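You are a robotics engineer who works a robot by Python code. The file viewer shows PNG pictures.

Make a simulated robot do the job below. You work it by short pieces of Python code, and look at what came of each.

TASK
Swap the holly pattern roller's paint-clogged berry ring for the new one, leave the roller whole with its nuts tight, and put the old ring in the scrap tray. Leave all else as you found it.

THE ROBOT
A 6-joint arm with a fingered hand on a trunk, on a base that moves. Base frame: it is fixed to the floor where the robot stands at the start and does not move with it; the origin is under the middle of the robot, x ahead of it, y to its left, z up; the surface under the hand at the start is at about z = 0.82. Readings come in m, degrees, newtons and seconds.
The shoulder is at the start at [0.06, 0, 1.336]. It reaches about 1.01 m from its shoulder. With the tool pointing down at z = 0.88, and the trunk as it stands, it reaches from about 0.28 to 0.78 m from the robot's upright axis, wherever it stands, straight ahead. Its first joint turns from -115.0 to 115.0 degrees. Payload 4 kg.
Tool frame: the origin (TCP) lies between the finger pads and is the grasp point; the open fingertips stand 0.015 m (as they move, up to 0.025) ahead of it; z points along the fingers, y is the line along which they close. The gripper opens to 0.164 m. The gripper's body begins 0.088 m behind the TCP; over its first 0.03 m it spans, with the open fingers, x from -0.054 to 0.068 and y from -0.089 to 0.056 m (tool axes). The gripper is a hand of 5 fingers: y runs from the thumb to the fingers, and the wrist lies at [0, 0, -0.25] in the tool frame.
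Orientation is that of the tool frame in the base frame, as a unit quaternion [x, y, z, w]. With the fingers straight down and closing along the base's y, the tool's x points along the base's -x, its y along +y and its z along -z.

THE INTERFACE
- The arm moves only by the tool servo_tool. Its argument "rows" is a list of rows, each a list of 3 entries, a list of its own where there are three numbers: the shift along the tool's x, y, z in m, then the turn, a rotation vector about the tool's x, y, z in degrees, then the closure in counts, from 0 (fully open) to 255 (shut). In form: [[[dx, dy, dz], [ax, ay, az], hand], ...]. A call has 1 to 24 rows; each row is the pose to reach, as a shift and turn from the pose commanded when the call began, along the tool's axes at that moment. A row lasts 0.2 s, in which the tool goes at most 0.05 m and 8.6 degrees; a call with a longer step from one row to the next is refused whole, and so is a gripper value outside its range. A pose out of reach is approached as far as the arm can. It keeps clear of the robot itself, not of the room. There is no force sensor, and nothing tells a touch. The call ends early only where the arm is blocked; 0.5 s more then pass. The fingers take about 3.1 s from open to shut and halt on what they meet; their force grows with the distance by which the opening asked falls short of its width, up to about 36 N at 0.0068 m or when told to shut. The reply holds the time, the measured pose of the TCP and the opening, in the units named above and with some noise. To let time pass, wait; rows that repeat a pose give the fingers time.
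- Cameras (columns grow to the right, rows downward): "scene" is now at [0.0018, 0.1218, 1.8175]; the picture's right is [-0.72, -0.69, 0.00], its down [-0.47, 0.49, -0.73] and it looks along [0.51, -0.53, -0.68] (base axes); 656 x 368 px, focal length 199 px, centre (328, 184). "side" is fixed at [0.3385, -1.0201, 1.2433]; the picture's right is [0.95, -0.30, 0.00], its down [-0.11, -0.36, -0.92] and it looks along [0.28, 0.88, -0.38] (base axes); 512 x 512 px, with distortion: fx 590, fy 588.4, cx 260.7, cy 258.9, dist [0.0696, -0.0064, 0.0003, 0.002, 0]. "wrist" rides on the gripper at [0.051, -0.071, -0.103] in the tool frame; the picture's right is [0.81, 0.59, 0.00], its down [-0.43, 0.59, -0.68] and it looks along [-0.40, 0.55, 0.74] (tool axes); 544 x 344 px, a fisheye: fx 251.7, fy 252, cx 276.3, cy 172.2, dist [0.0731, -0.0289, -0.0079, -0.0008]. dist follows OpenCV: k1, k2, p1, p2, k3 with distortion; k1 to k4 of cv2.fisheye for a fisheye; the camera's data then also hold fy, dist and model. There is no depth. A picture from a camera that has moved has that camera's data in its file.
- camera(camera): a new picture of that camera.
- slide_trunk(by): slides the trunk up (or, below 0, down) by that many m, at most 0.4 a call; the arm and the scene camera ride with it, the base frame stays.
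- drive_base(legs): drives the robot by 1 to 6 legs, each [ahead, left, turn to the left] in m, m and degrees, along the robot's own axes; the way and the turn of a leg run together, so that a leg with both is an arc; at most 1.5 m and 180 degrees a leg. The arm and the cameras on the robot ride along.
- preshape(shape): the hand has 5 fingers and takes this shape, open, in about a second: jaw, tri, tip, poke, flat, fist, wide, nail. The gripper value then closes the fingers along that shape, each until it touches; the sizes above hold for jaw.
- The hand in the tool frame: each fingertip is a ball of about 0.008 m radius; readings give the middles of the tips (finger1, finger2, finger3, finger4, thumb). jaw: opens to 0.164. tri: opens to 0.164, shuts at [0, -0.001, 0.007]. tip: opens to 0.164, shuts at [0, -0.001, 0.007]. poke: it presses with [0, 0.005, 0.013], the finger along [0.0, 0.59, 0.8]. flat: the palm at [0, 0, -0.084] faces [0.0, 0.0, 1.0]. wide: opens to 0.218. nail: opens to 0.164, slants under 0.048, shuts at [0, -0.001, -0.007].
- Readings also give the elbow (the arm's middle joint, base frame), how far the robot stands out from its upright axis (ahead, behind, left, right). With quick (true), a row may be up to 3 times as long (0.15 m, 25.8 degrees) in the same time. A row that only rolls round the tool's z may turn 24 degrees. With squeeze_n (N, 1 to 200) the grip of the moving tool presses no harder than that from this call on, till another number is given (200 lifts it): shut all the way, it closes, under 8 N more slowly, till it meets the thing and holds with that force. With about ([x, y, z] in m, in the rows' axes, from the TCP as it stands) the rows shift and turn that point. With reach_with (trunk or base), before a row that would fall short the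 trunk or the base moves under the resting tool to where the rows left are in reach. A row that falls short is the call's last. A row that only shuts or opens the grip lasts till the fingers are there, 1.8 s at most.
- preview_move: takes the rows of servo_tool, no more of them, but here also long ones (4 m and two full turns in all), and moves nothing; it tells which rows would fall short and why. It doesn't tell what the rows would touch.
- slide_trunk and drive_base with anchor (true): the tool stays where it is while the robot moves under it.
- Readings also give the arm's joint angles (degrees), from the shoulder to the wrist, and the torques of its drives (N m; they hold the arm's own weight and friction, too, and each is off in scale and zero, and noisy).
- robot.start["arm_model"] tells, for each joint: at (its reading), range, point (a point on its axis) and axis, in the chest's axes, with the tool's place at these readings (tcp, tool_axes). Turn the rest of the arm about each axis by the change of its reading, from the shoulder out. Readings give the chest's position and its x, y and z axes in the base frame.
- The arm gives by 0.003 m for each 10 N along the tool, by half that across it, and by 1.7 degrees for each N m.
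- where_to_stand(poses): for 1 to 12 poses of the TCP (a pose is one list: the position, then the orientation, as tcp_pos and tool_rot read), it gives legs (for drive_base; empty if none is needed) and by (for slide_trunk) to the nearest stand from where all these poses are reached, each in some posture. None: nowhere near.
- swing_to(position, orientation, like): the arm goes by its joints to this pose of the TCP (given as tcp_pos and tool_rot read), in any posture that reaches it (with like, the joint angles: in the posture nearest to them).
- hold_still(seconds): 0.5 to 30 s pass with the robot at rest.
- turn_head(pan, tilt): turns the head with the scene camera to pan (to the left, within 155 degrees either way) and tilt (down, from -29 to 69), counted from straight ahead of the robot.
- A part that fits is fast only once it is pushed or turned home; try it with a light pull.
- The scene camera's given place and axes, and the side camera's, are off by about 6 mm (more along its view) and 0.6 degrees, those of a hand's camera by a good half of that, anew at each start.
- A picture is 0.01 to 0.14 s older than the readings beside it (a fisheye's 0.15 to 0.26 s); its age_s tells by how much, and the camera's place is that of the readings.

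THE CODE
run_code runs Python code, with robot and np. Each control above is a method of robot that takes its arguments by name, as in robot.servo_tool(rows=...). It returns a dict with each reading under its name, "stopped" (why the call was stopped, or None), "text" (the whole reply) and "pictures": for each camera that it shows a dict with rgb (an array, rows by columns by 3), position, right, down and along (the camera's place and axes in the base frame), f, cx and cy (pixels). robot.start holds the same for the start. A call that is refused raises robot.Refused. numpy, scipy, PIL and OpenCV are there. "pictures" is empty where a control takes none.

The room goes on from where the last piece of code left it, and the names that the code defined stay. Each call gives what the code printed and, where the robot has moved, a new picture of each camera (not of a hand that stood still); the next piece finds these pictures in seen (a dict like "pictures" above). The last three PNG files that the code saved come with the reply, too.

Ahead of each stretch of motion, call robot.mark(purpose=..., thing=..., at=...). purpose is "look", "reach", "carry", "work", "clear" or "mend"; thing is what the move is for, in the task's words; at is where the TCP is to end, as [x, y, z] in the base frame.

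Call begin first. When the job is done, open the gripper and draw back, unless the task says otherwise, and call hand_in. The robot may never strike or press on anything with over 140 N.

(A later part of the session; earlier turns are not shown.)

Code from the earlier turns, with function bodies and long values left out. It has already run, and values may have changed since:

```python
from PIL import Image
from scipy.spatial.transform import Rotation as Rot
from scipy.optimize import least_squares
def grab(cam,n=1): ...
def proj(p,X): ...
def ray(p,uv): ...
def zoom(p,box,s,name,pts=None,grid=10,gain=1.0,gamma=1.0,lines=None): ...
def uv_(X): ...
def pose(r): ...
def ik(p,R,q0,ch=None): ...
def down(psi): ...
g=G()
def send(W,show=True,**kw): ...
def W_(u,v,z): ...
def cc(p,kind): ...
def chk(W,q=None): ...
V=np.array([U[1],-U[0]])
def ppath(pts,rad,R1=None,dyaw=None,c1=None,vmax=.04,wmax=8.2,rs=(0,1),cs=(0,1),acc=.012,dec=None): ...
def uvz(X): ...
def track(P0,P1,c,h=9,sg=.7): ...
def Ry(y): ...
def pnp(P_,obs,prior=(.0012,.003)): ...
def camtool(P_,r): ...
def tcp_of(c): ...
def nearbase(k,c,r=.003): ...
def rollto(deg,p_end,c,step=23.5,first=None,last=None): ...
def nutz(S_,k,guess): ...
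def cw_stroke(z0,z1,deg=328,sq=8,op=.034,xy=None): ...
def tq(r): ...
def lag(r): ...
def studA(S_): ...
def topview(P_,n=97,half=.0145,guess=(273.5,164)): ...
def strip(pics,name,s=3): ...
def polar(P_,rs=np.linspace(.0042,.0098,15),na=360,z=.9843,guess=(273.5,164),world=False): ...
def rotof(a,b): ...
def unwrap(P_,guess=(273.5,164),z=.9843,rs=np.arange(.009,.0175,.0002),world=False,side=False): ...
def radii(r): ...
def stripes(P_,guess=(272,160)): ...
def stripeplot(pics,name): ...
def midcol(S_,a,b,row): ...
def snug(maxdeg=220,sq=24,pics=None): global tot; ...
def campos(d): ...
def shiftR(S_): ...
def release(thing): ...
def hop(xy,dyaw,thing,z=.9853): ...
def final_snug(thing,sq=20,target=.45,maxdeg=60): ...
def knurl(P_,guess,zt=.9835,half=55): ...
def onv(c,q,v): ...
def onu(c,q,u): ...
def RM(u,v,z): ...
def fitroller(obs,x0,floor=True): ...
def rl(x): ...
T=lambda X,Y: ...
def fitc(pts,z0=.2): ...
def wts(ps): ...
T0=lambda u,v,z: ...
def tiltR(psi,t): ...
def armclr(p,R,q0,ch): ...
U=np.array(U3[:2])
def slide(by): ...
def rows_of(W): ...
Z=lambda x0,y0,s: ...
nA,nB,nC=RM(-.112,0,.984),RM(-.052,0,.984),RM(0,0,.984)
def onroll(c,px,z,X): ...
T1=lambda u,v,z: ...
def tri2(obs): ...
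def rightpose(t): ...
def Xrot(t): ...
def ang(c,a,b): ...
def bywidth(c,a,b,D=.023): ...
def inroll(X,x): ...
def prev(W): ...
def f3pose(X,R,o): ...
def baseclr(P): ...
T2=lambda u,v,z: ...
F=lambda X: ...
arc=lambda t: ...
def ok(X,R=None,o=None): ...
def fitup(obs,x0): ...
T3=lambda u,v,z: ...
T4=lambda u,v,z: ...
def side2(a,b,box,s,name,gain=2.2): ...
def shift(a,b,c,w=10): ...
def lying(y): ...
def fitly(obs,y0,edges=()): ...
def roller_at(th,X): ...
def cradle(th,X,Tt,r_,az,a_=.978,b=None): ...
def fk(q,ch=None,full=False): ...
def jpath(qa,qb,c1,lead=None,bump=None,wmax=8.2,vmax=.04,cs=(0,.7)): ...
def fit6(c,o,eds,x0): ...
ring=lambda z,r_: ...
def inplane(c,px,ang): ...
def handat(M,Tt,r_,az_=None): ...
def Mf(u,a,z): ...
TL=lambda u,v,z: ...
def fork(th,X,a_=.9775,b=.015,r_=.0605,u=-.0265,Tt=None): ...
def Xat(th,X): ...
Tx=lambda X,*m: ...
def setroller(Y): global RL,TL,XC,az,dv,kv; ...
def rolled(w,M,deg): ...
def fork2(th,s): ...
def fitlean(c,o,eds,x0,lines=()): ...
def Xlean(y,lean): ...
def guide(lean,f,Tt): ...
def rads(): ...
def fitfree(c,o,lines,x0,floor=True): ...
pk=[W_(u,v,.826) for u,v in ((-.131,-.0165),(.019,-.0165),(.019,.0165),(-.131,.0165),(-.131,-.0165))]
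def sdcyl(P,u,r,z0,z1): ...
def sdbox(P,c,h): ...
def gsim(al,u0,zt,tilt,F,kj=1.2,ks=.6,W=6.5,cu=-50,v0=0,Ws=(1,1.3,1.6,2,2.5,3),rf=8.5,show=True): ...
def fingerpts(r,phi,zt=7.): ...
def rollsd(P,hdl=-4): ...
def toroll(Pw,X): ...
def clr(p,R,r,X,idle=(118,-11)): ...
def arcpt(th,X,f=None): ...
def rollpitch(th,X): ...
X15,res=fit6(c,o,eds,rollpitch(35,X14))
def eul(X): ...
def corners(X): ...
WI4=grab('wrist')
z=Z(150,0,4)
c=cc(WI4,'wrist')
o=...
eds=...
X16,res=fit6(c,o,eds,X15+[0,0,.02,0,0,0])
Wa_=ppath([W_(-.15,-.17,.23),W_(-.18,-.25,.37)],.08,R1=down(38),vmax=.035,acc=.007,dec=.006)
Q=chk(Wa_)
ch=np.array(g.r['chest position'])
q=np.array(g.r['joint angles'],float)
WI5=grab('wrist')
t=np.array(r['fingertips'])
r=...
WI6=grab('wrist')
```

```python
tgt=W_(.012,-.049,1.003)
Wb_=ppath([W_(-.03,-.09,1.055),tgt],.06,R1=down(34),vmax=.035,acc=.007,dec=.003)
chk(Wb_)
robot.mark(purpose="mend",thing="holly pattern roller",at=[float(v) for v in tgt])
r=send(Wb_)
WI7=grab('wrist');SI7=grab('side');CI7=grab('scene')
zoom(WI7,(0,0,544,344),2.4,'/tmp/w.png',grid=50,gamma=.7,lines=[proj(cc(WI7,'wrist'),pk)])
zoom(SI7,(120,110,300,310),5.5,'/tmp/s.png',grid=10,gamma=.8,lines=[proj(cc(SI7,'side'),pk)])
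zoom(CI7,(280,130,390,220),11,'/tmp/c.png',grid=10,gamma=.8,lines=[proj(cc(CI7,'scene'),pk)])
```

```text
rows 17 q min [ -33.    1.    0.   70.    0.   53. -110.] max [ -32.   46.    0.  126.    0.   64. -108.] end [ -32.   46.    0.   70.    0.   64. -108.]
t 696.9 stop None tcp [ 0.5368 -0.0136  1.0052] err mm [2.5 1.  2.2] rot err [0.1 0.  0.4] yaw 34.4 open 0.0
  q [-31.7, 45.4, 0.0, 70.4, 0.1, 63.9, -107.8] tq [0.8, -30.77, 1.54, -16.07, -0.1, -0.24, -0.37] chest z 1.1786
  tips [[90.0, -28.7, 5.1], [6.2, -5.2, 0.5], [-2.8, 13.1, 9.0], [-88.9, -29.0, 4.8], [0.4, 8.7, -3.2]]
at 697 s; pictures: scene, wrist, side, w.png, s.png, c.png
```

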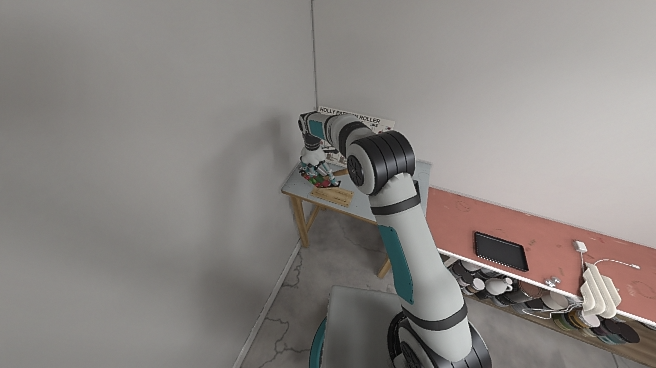

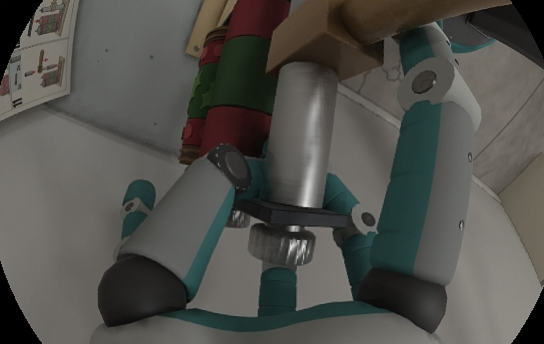

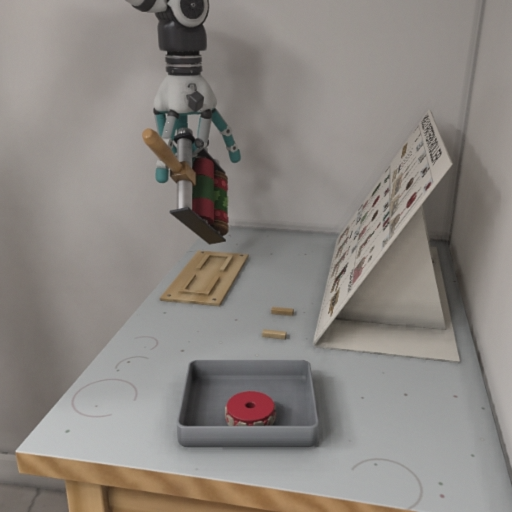

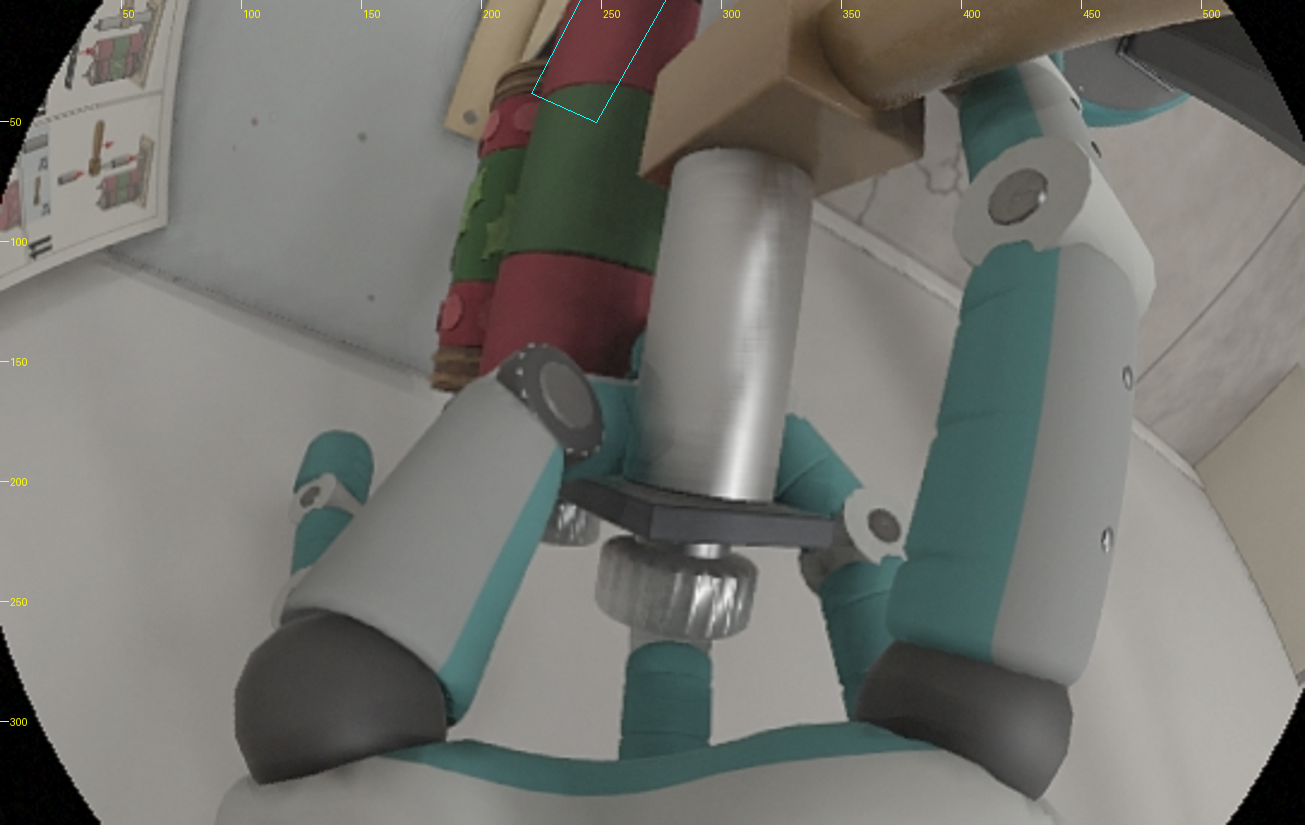

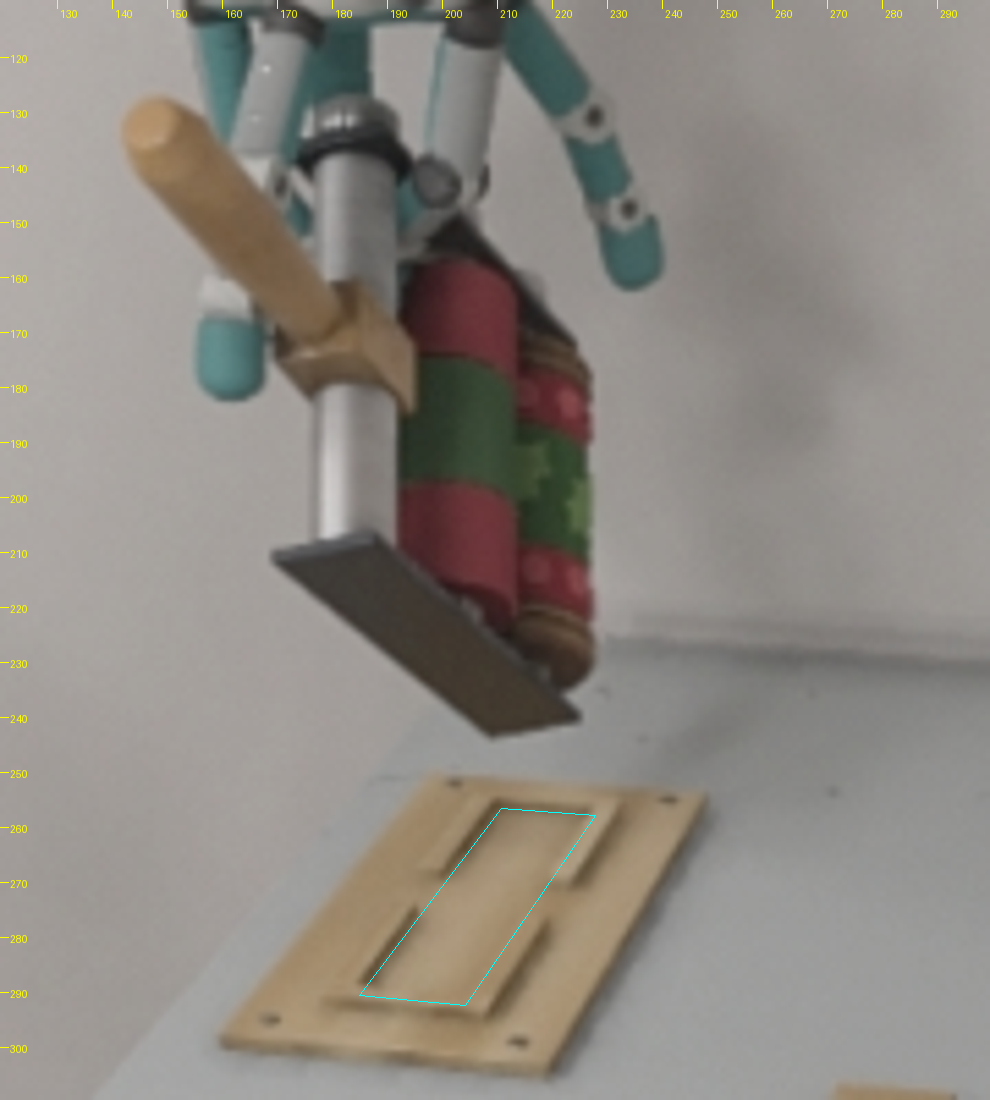

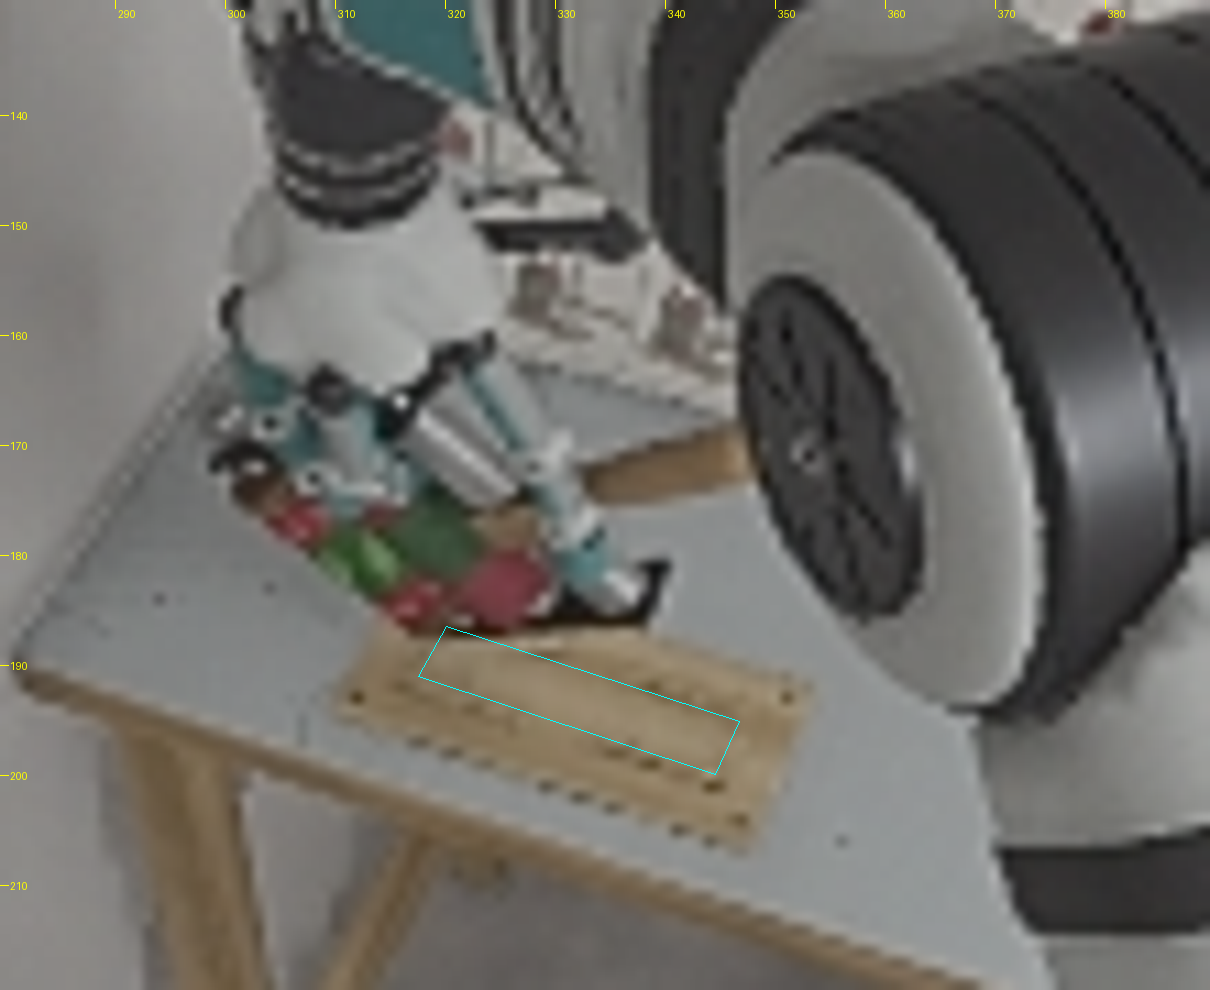

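```python
SS=[grab('side') for i in range(8)]
ims=[np.array(zoom(s,(196,226,236,266),7,'/tmp/x.png',grid=10,gamma=.9)) for s in SS]
Image.fromarray(np.vstack([np.hstack(ims[:4]),np.hstack(ims[4:])])).save('/tmp/a.png')
def fitm(pts,eds,x0,prior=None):
    "pts: (cam,model point,pixel,sigma); eds: (cam,u,r,pixel,sigma_m)"
    def res(x):
        R=Rot.from_rotvec(x[3:]);e=[]
        for c,m,q,s in pts: e+=list((proj(c,R.apply(m)+x[:3])[0]-q)/s)
        for c,u,r_,q,s in eds:
            o_,d_=ray(c,q);a=R.apply([0,0,1]);n=np.cross(d_,a);n/=np.linalg.norm(n);e.append((abs((R.apply(RM(u,0,.9))+x[:3]-o_)@n)-r_)/s)
        if prior: e+=list(prior(x))
        return np.array(e)
    r=least_squares(res,x0,x_scale=[.01]*3+[.1]*3);return r.x,np.round(r.fun,1)
XJ=np.r_[W_(0,0,.826),0,0,np.arctan2(U[1],U[0])]
def rep(X):
    R=Rot.from_rotvec(XJ[3:]).inv()*Rot.from_rotvec(X[3:]);print('yaw,pitch,roll',np.round(R.as_euler('ZYX',degrees=True),1),' edge-first (XZY)',np.round(R.as_euler('XZY',degrees=True),1))
    print('corners C-,C+,A-,A+',[np.round(uvz(Tx(X,u,v,.826)),1).tolist() for u,v in ((.019,-.0165),(.019,.0165),(-.131,-.0165),(-.131,.0165))])
    p,Rr=pose(g.r);print('tcp uvz',uvz(p),'in roller',inroll(p,X),'tips',np.round(toroll(p+Rr.apply(np.array(g.r['fingertips'])),X)).tolist())
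cs=cc(SI7,'side');cw=cc(WI7,'wrist');zs=Z(120,110,5.5);zw=Z(0,0,2.4)
pts=[(cs,RM(u,v,.826),zs(*q),.4) for (u,v),q in (((-.131,-.0165),(272,559)),((-.131,.0165),(377,545)),((.019,-.0165),(491,738)),((.019,.0165),(581,718)))]
pts+=[(cw,RM(-.131,v,z_),zw(*q),2) for v,z_,q in ((-.0165,.964,(831,515)),(-.0165,.968,(829,546)),(.0165,.964,(653,503)),(.0165,.968,(651,540)))]
eds=[(cw,-.112,.0122,zw(*q),.001) for q in ((660,220),(625,470),(810,200),(778,480))]+[(cw,-.052,.0222,zw(*q),.001) for q in ((548,90),(490,330))]+[(cw,0,.0262,zw(*q),.001) for q in ((478,160),(438,330))]
eds+=[(cs,-.112,.0122,zs(*q),.0006) for q in ((314,200),(395,200),(317,480),(398,480))]
R0=Rot.from_euler('z',-12.4,degrees=True);x0=np.r_[pose(g.r)[0]+R0.apply(X16[:3]-[.5008,-.1554,.1671]),(R0*Rot.from_rotvec(X16[3:])).as_rotvec()]
X17,res=fitm(pts,eds,x0);print(res);rep(X17)
zoom(SI7,(120,110,300,310),5.5,'/tmp/s.png',grid=10,gamma=.8,lines=[proj(cs,L) for L in rl(X17)])
```

```text
[ 0.9  0.7 -0.7 -1.7  1.  -0.7  1.4  1.5  1.8  1.9  1.4  0.6  3.1  0.2  2.5 -1.1  0.9 -0.7  0.9  1.9  1.3  1.   2.6  1.7  4.5 -3.9 -0.6 -0. ]
yaw,pitch,roll [-15.   39.3 -19.2]  edge-first (XZY) [-14.8  -2.5  41.6]
corners C-,C+,A-,A+ [[10.4, -15.8, 855.5], [9.0, 16.1, 863.9], [-101.7, -45.8, 950.6], [-103.1, -13.9, 959.0]]
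tcp uvz [  14.1  -47.4 1005.2] in roller [-79.4  -9.  942.9] tips [[-149.0, -20.0, 879.0], [-85.0, -7.0, 937.0], [-70.0, -22.0, 944.0], [-13.0, 50.0, 973.0], [-80.0, -16.0, 949.0]]
at 700 s; pictures: x.png, a.png, s.png
```

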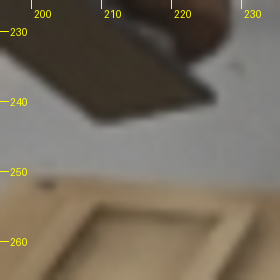

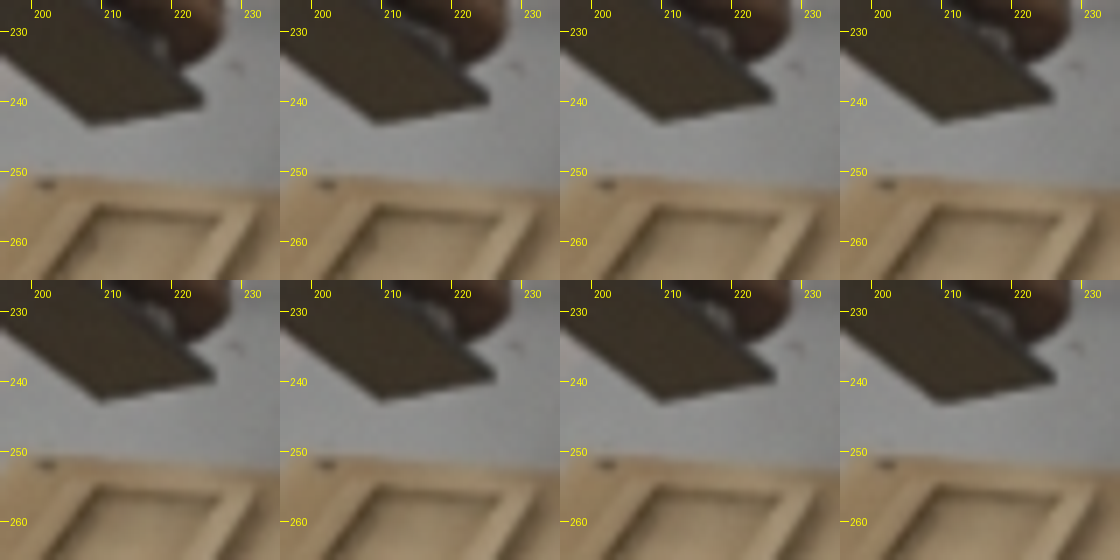

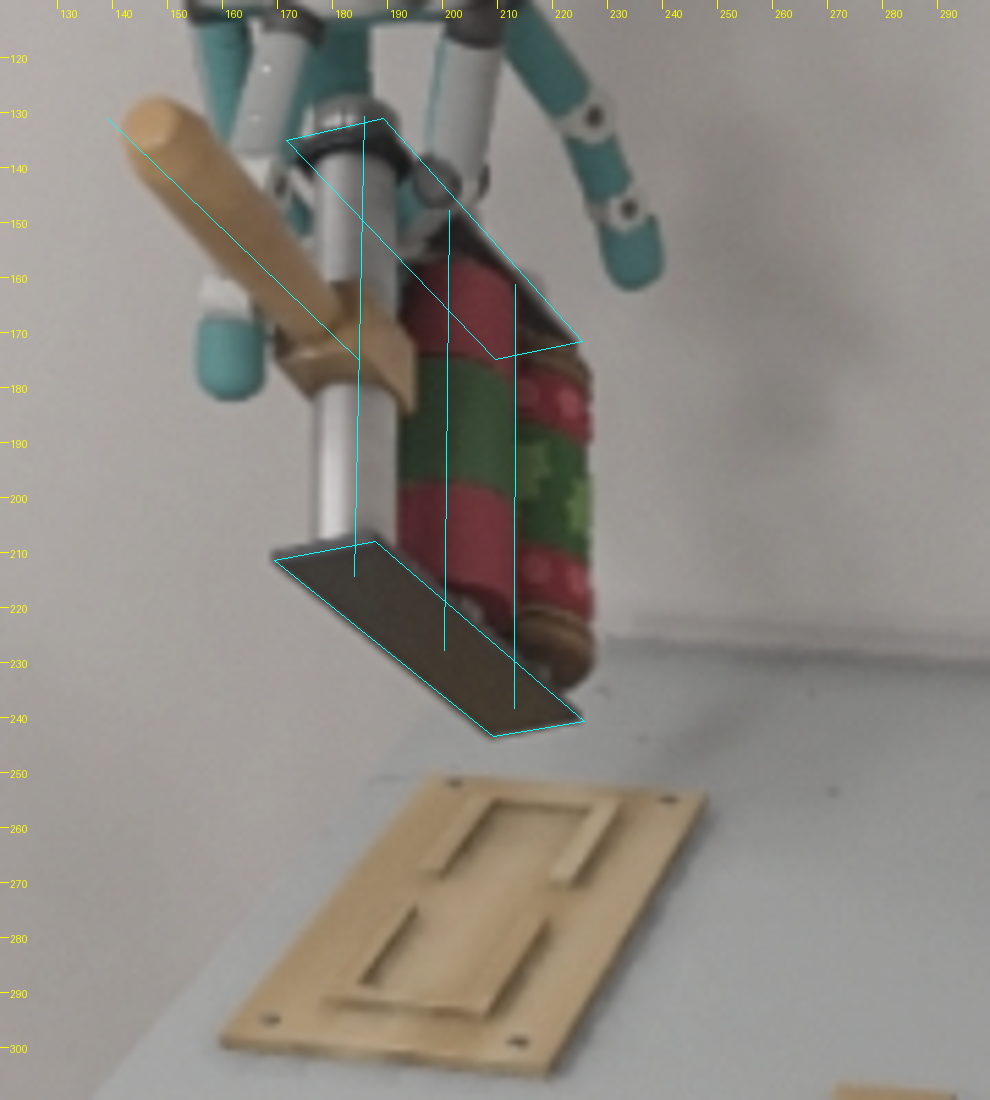

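```python
D_=lambda du,dv,dz:(W_(du,dv,dz)-W_(0,0,0))/1000
p0=g.p.copy()
P=[(-.2,.5,-3),(-.8,1.5,-9),(-1.5,2.7,-16),(-2,3.4,-22),(-2,3.5,-25.5),(-2,3.5,-27.3),(-1,3,-27.5),(1.5,1.5,-27.5),(4.5,-.7,-27.5),(7,-2.3,-27.5),(8,-3,-27.5)]
W=[(p0+D_(*d),g.R,255) for d in P]
robot.mark(purpose="mend",thing="holly pattern roller",at=[float(v) for v in W[-1][0]])
r=send(W)
SS=[grab('side') for i in range(8)]
ims=[np.array(zoom(s,(196,236,236,276),7,'/tmp/x.png',grid=10,gamma=.9)) for s in SS]
SI8=SS[-1];WI8=grab('wrist')
Image.fromarray(np.vstack([np.hstack(ims[:4]),np.hstack(ims[4:])])).save('/tmp/a.png')
zoom(SI8,(130,125,260,305),6,'/tmp/s.png',grid=10,gamma=.8)
zoom(WI8,(150,0,450,280),3.4,'/tmp/w.png',grid=20,gamma=.7)
print(uvz(pose(r)[0]))
```

```text
t 702.8 stop None tcp [ 0.5354 -0.0054  0.9773] err mm [-0.3  0.8  1.8] rot err [0.1 0.  0.3] yaw 34.3 open 0.0
  q [-32.3, 48.0, 0.0, 70.1, 0.1, 61.7, -107.1] tq [0.28, -32.14, 1.87, -15.46, -0.19, 0.14, -0.34] chest z 1.1785
  tips [[90.0, -28.7, 5.1], [6.2, -5.2, 0.5], [-1.6, 12.7, 9.6], [-88.9, -29.0, 4.8], [0.4, 8.7, -3.2]]
[ 20.6 -52.6 977.3]
at 703 s; pictures: scene, wrist, side, a.png, s.png, w.png
```

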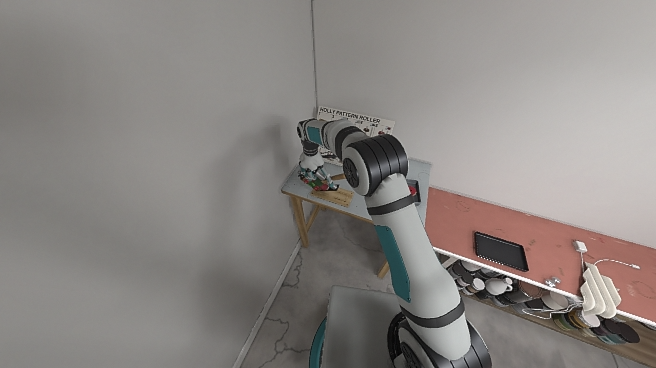

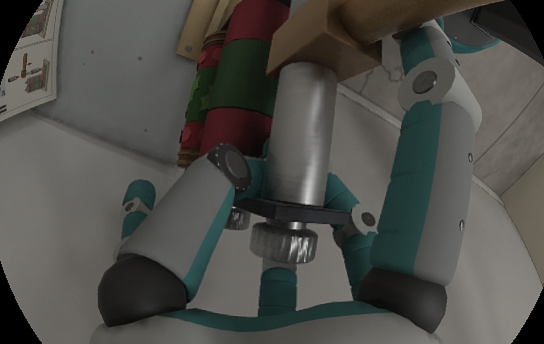

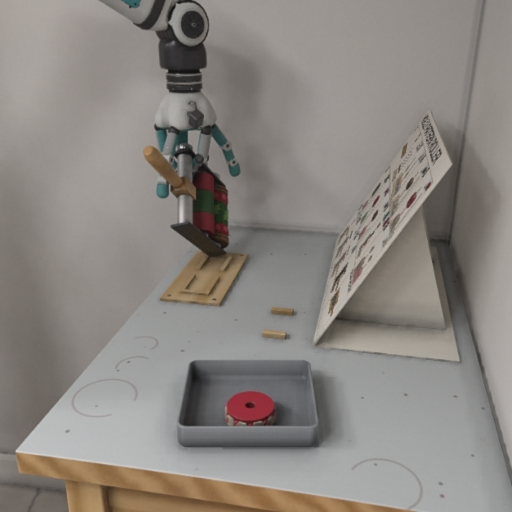

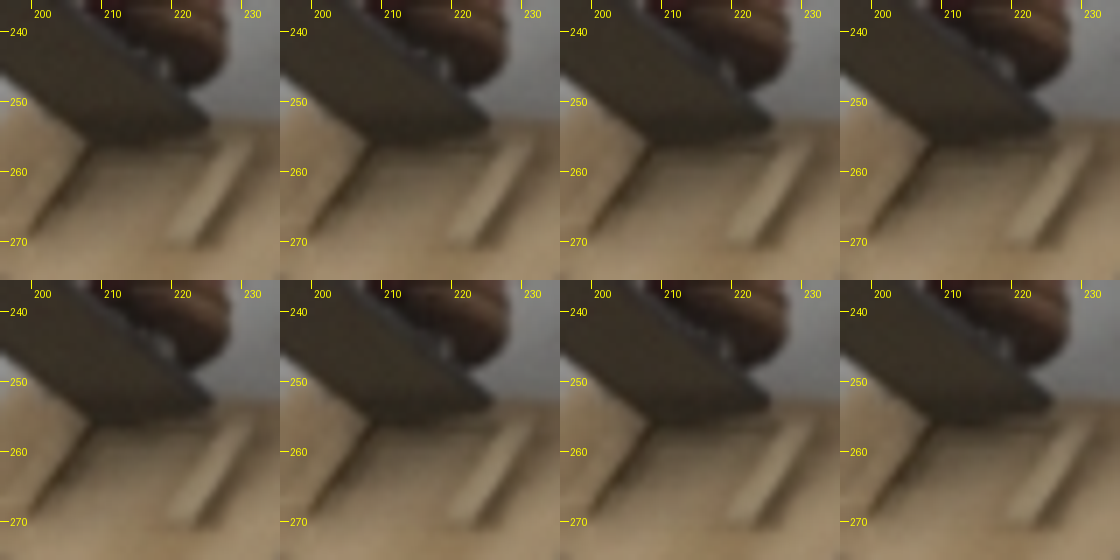

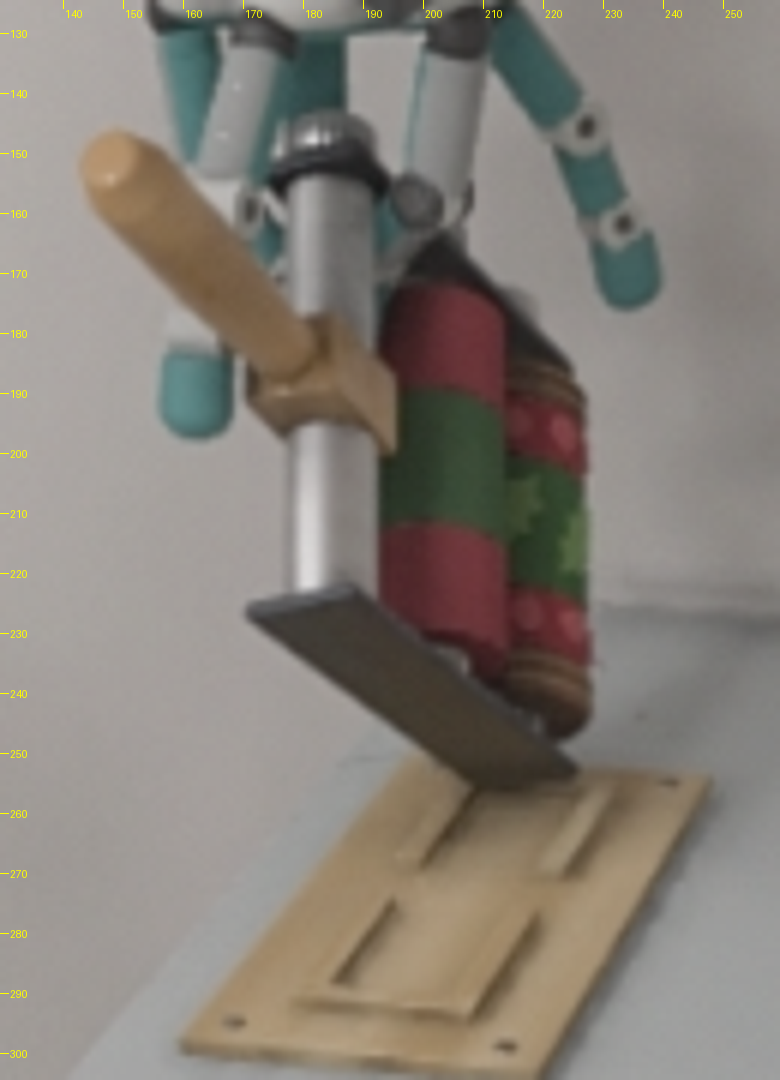

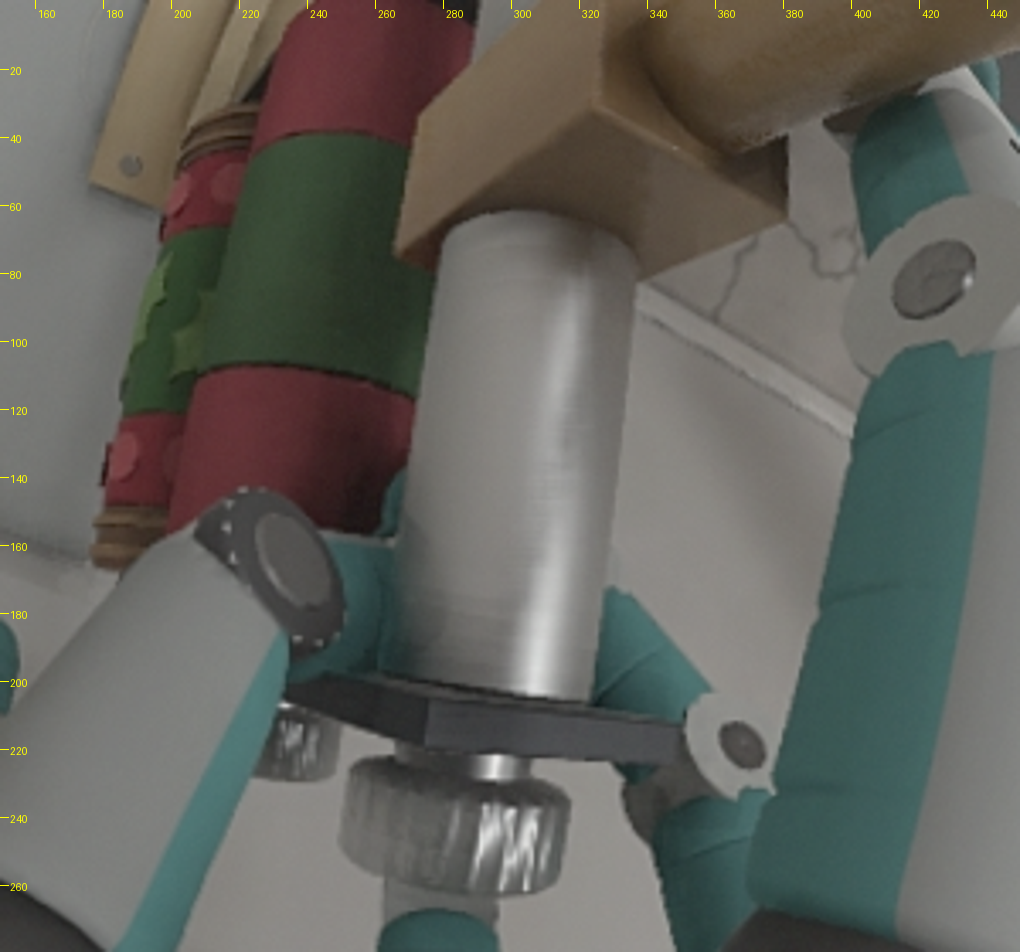

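```python
def obsfit(Sp,Wp_,zs,zw,sp,se,wp,we,x0,prior=None):
    cs=cc(Sp,'side');cw=cc(Wp_,'wrist');RR={-.112:.0122,-.052:.0222,0:.0262}
    pts=[(cs,RM(*m),zs(*q),.4) for m,q in sp]+[(cw,RM(*m),zw(*q),2.5) for m,q in wp]
    eds=[(cs,u,RR[u],zs(*q),.001) for u,q in se]+[(cw,u,RR[u],zw(*q),.0015) for u,q in we]
    X,res=fitm(pts,eds,x0,prior);print(res);rep(X);return X
Am,Ap,Cm_,Cp=(-.131,-.0165),(-.131,.0165),(.019,-.0165),(.019,.0165)
X18=obsfit(SI8,WI8,Z(130,125,6),Z(150,0,3.4),
 [(Am+(.826,),(246,614)),(Ap+(.826,),(358,597)),(Cm_+(.826,),(482,792)),(Cp+(.826,),(580,771))],
 [(-.112,q) for q in ((289,230),(376,230),(289,540),(376,540))],
 [(Am+(.964,),(680,720)),(Am+(.968,),(677,761)),(Ap+(.964,),(430,702)),(Ap+(.968,),(428,751))],
 [(-.112,q) for q in ((437,270),(385,640),(636,300),(593,670))]+[(-.052,q) for q in ((250,140),(172,500))]+[(0,q) for q in ((160,240),(100,490))],X17)
RJ=Rot.from_rotvec(XJ[3:])
def rollerpose(pitch,tilt=0,yw=0,cn=(.0185,-.0170)):
    R=RJ*Rot.from_euler('XZY',[tilt,yw,pitch],degrees=True);return np.r_[W_(cn[0],cn[1],.826)-R.apply(RM(.019,-.0165,.826)),R.as_rotvec()]
for th,tl in ((40,-15),(35,-10),(30,-4),(25,0),(15,0),(5,0),(0,0)):
    X=rollerpose(th,tl);f=1-th/41
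    m=np.array([-.0794,-.009,.943])*(1-f)+np.array([-.085,-.005,.929])*f
    P=Tx(X,*m);print(th,tl,uvz(P),clr(P,down(35),8,X,(93.5,5))[::3], np.round(toroll(P+down(35).apply(np.array(g.r['fingertips'])),X)).tolist())
```

```text
[ 0.4  0.6 -1.  -0.9  0.5 -0.7  0.3  1.2  1.1  1.2  0.8  0.6  1.1 -0.2  0.5 -0.6  1.7 -1.4  0.4 -0.8 -0.2 -1.   0.7  0.9  1.3  0.5  0.9  0.9]
yaw,pitch,roll [-15.1  38.9 -19.7]  edge-first (XZY) [-15.2  -2.3  41.3]
corners C-,C+,A-,A+ [[15.3, -16.6, 828.0], [14.0, 15.2, 836.7], [-97.3, -46.9, 922.3], [-98.7, -15.1, 930.9]]
tcp uvz [ 20.6 -52.6 977.3] in roller [-78.2 -12.4 945. ] tips [[-148.0, -23.0, 882.0], [-83.0, -10.0, 939.0], [-69.0, -25.0, 944.0], [-12.0, 47.0, 974.0], [-79.0, -19.0, 951.0]]
40 -15 [ 18.  -49.2 975.5] ['f1 handle -7', 'f4 rings 24'] [[-150.0, -23.0, 881.0], [-85.0, -7.0, 937.0], [-70.0, -22.0, 942.0], [-14.0, 52.0, 970.0], [-80.0, -16.0, 949.0]]
35 -10 [  3.2 -35.3 976.2] ['f1 handle -5', 'f4 rings 24'] [[-155.0, -22.0, 885.0], [-86.0, -7.0, 936.0], [-70.0, -21.0, 939.0], [-16.0, 54.0, 967.0], [-80.0, -16.0, 947.0]]
30 -4 [-11.4 -18.8 974.3] ['f1 handle -5', 'f4 nB 24'] [[-160.0, -21.0, 889.0], [-87.0, -6.0, 935.0], [-71.0, -19.0, 935.0], [-18.0, 56.0, 965.0], [-80.0, -16.0, 944.0]]
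25 0 [-25.5  -7.9 969.6] ['f1 handle -5', 'f4 nB 22'] [[-164.0, -20.0, 893.0], [-88.0, -5.0, 934.0], [-71.0, -18.0, 932.0], [-18.0, 57.0, 962.0], [-80.0, -15.0, 942.0]]
15 0 [-52.   -7.  956.8] ['f1 handle -4', 'f4 nB 19'] [[-172.0, -19.0, 905.0], [-90.0, -4.0, 932.0], [-74.0, -17.0, 927.0], [-16.0, 58.0, 947.0], [-81.0, -14.0, 938.0]]
5 0 [-75.3  -6.  939.3] ['f1 handle 3', 'f4 nB 17'] [[-177.0, -18.0, 917.0], [-92.0, -3.0, 930.0], [-77.0, -16.0, 922.0], [-16.0, 59.0, 932.0], [-81.0, -14.0, 934.0]]
0 0 [-85.5  -5.5 929. ] ['f1 handle 8', 'f4 nB 16'] [[-179.0, -18.0, 924.0], [-93.0, -3.0, 929.0], [-78.0, -16.0, 919.0], [-17.0, 59.0, 924.0], [-82.0, -13.0, 932.0]]
at 703 s; pictures: none, as the robot has not moved
```

```python
def tcpfor(th,tl,low=.003,dv=0,du=0):
    X=rollerpose(th,tl,cn=(.0165+.002*(1-th/41),-.0170));f=1-th/41
    m=np.array([-.0785+du,-.011+dv,.944])*(1-f)+np.array([-.085+du,-.006+dv,.929])*f
    return Tx(X,*m)-[0,0,low+.0015]
seq=[(41,-15.2,.001),(40.5,-15,.003),(39.5,-14,.004),(38,-12,.004),(36.5,-9.5,.004),(35,-7,.004),(33.5,-4.5,.004),(32,-2.5,.004),(30.5,-1,.004),(29,-.3,.004),(28,0,.004)]
W=[(tcpfor(*s),down(34+1.5*(k+1)/len(seq)),255) for k,s in enumerate(seq)]
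print(uvz(g.p),[uvz(w[0]).tolist() for w in W])
robot.mark(purpose="mend",thing="holly pattern roller",at=[float(v) for v in W[-1][0]])
r=send(W)
SI9=grab('side',4);WI9=grab('wrist')
zoom(SI9,(130,125,260,305),6,'/tmp/s.png',grid=10,gamma=.8)
zoom(SI9,(180,230,250,300),14,'/tmp/s2.png',grid=10,gamma=.8)
zoom(WI9,(150,0,450,280),3.4,'/tmp/w.png',grid=20,gamma=.7)
print(uvz(pose(r)[0]))
```

```text
[ 20.  -52.  975.5] [[20.3, -51.8, 972.6], [18.8, -51.2, 970.7], [15.9, -48.5, 970.1], [11.4, -43.0, 970.8], [7.0, -36.1, 971.4], [2.6, -29.3, 971.5], [-1.8, -22.4, 971.1], [-6.2, -16.9, 970.3], [-10.5, -12.8, 969.3], [-14.8, -10.8, 968.1], [-17.6, -9.9, 967.2]]
t 705.9 stop None tcp [ 0.5552 -0.0584  0.9653] err mm [ 1.4  1.3 -1.9] rot err [ 0.1  0.1 -0.2] yaw 35.3 open 0.0
  q [-27.5, 49.8, 0.0, 68.7, 0.2, 61.5, -113.2] tq [0.14, -27.11, 1.75, -13.8, 0.16, -0.43, -0.27] chest z 1.1795
  tips [[89.3, -29.3, 4.7], [6.3, -5.1, -0.6], [-2.3, 12.0, 8.1], [-88.9, -29.0, 4.8], [0.4, 8.7, -3.2]]
[-15.8  -9.3 965.3]
at 706 s; pictures: scene, wrist, side, s.png, s2.png, w.png
```

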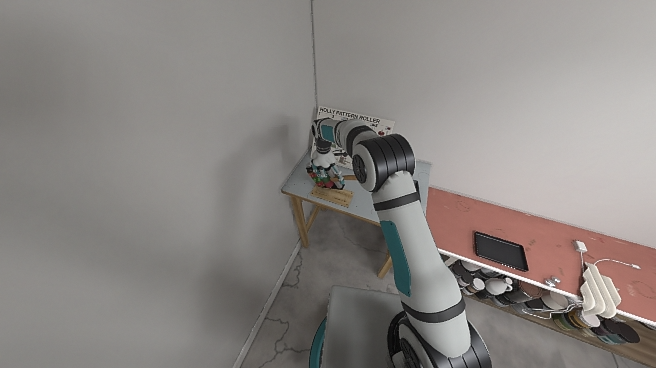

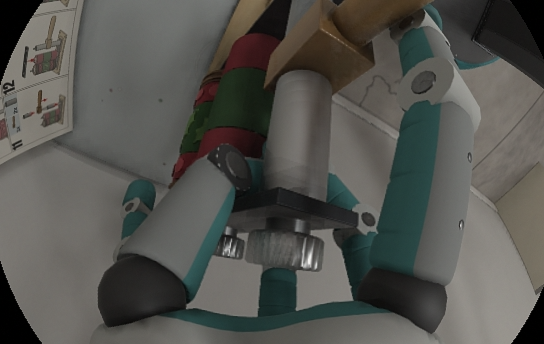

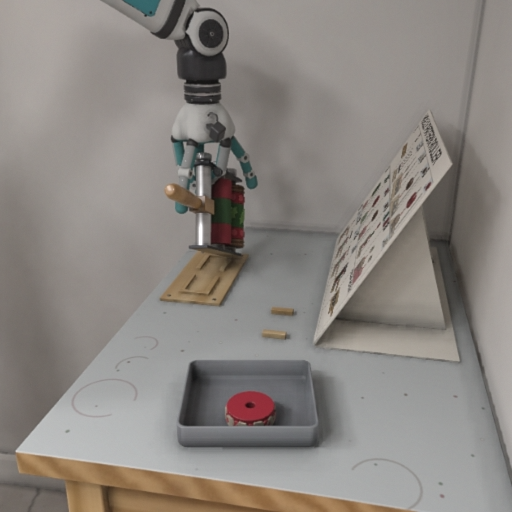

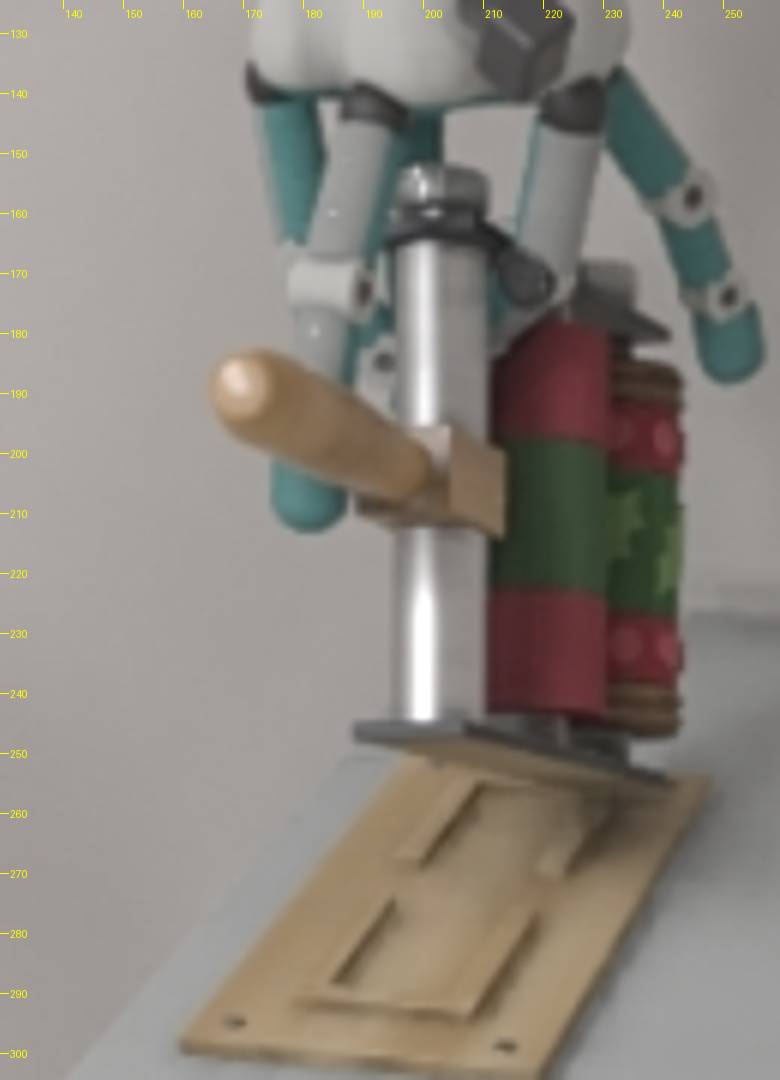

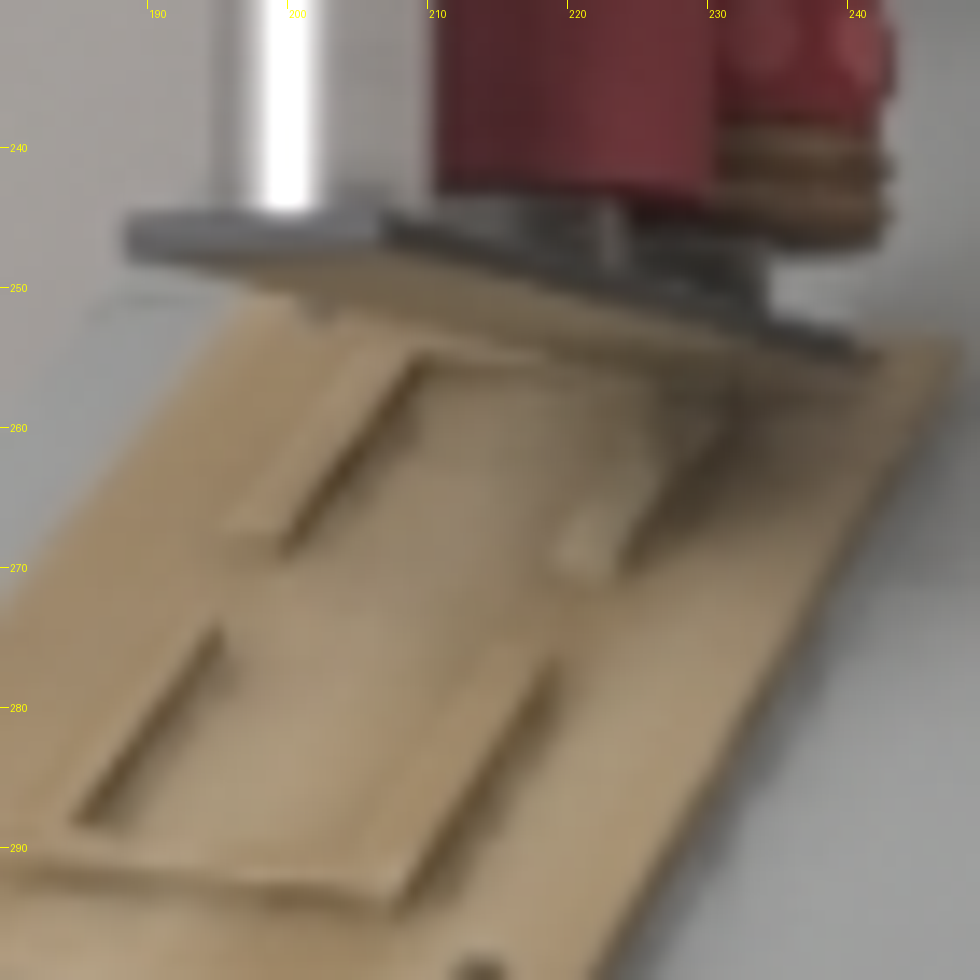

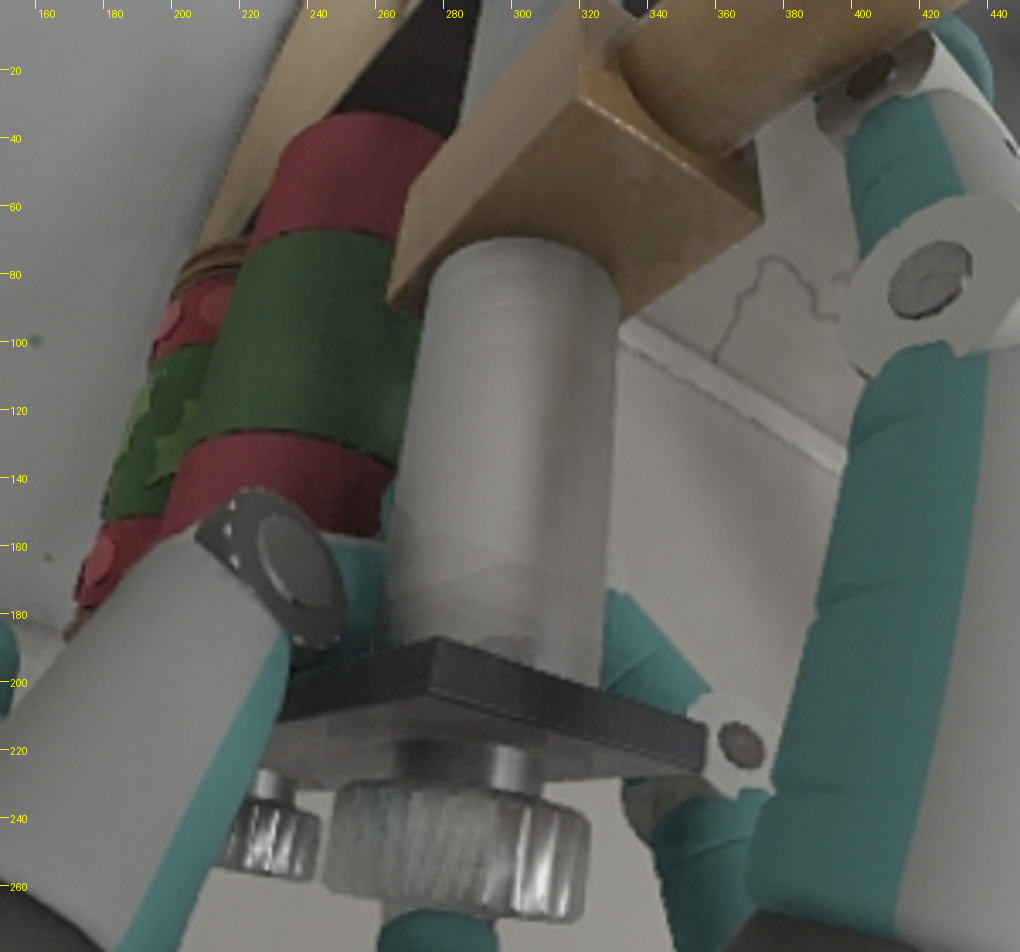

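```python
zz=Z(180,230,14);inv=lambda q:((zz(*q)[0]-130+.5)*6,(zz(*q)[1]-125+.5)*6)
X19=obsfit(SI9,WI9,Z(130,125,6),Z(150,0,3.4),
 [(Am+(.826,),inv((127,262))),(Ap+(.826,),inv((383,245))),(Cp+(.830,),inv((855,340)))],
 [(-.112,q) for q in ((394,300),(487,300),(391,650),(487,650))]+[(-.052,q) for q in ((609,380),(606,680))]+[(0,q) for q in ((682,420),(681,660))],
 [(Am+(.964,),(706,726)),(Am+(.968,),(704,772)),(Ap+(.964,),(440,637)),(Ap+(.968,),(437,693))],
 [(-.112,q) for q in ((428,290),(386,600),(620,310),(603,640))]+[(-.052,q) for q in ((243,260),(175,480))]+[(0,q) for q in ((150,370),(82,570))],rollerpose(28,-7,cn=(.015,.008)))
zoom(SI9,(180,230,250,300),14,'/tmp/s2.png',grid=10,gamma=.8,lines=[proj(cc(SI9,'side'),L) for L in rl(X19)])
```

```text
[-0.6 -1.3  0.3  0.   0.8  0.1  0.1  0.   0.1 -0.9  1.   0.3  0.5 -0.6  1.7 -0.5  1.1  0.6  0.7  0.6 -0.6 -0.3  0.2 -0.9  0.7  0.9  1.   1.   0.4
  1.2]
yaw,pitch,roll [-9.8 26.4 -9.7]  edge-first (XZY) [-8.7 -5.4 27.6]
corners C-,C+,A-,A+ [[20.2, 9.5, 827.6], [17.1, 42.0, 832.6], [-112.2, -13.3, 894.4], [-115.3, 19.2, 899.4]]
tcp uvz [-15.8  -9.3 965.3] in roller [-76.9 -11.  932.6] tips [[-159.0, -14.0, 887.0], [-84.0, -8.0, 929.0], [-68.0, -23.0, 930.0], [-5.0, 45.0, 954.0], [-77.0, -19.0, 938.0]]
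at 706 s; pictures: s2.png
```

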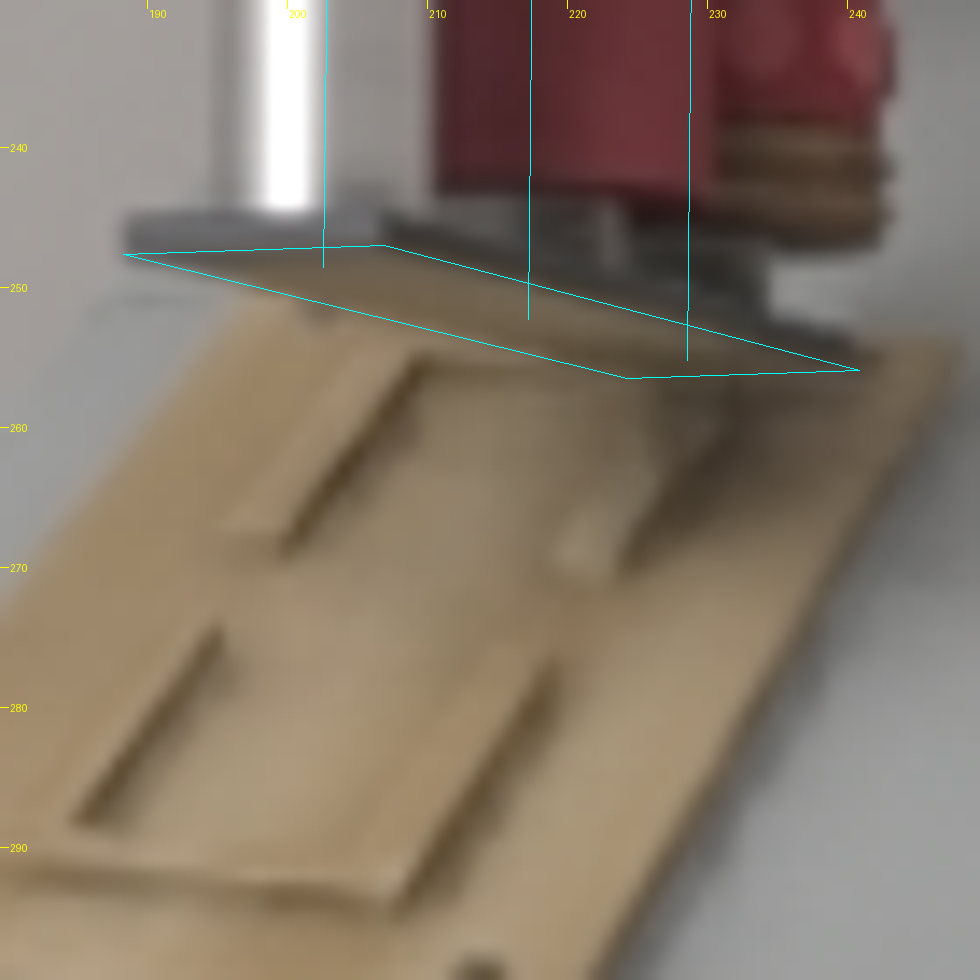

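```python
def hR(yw,lean,pit=0): return Rot.from_rotvec(np.r_[U[:2],0]*np.radians(lean))*Rot.from_rotvec(-np.r_[V[:2],0]*np.radians(pit))*down(yw)
print(uv_(W_(0,0,1)+hR(40,15).apply([0,0,-.25])))
P0=uvz(g.p);print(P0)
def hw(u,v,z,yw,lean,pit=0): return (W_(u/1000,v/1000,z/1000),hR(yw,lean,pit),255)
def seg(a,b,n,ease=True):
    a=np.array(a,float);b=np.array(b,float);f=np.arange(1,n+1)/n
    if ease: f=.5-.5*np.cos(np.pi*f)
    return [hw(*(a+(b-a)*x)) for x in f]
cur=[P0[0],P0[1],P0[2],35.5,0]
nxt=[-18,-30,973,39,9]
W=seg(cur,nxt,9);chk(W)
for t_ in ([-20,-11,970,40,17],[-52,-10,958,40,15],[-80,-8,932,40,12]): chk([hw(*t_)])
print(prev(W))
```

```text
[-0.      0.0647]
[-17.6  -9.9 967.2]
rows 9 q min [ -27.   50.    0.   64.    0.   62. -120.] max [ -26.   52.    0.   69.    6.   71. -114.] end [ -26.   52.    0.   64.    6.   71. -120.]
rows 1 q min [ -23.   62.    0.   48.   10.   84. -124.] max [ -23.   62.    0.   48.   10.   84. -124.] end [ -23.   62.    0.   48.   10.   84. -124.]
rows 1 q min [ -22.   57.    0.   59.    9.   77. -127.] max [ -22.   57.    0.   59.    9.   77. -127.] end [ -22.   57.    0.   59.    9.   77. -127.]
rows 1 q min [ -20.   54.    0.   68.    7.   68. -128.] max [ -20.   54.    0.   68.    7.   68. -128.] end [ -20.   54.    0.   68.    7.   68. -128.]
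every row is in reach
fingertips at the last pose, as now bent (base frame): [[0.483, -0.127, 0.969], [0.532, -0.057, 0.972], [0.529, -0.038, 0.965], [0.621, -0.016, 0.959], [0.531, -0.044, 0.976]]
at 709 s; pictures: scene, wrist, side
```

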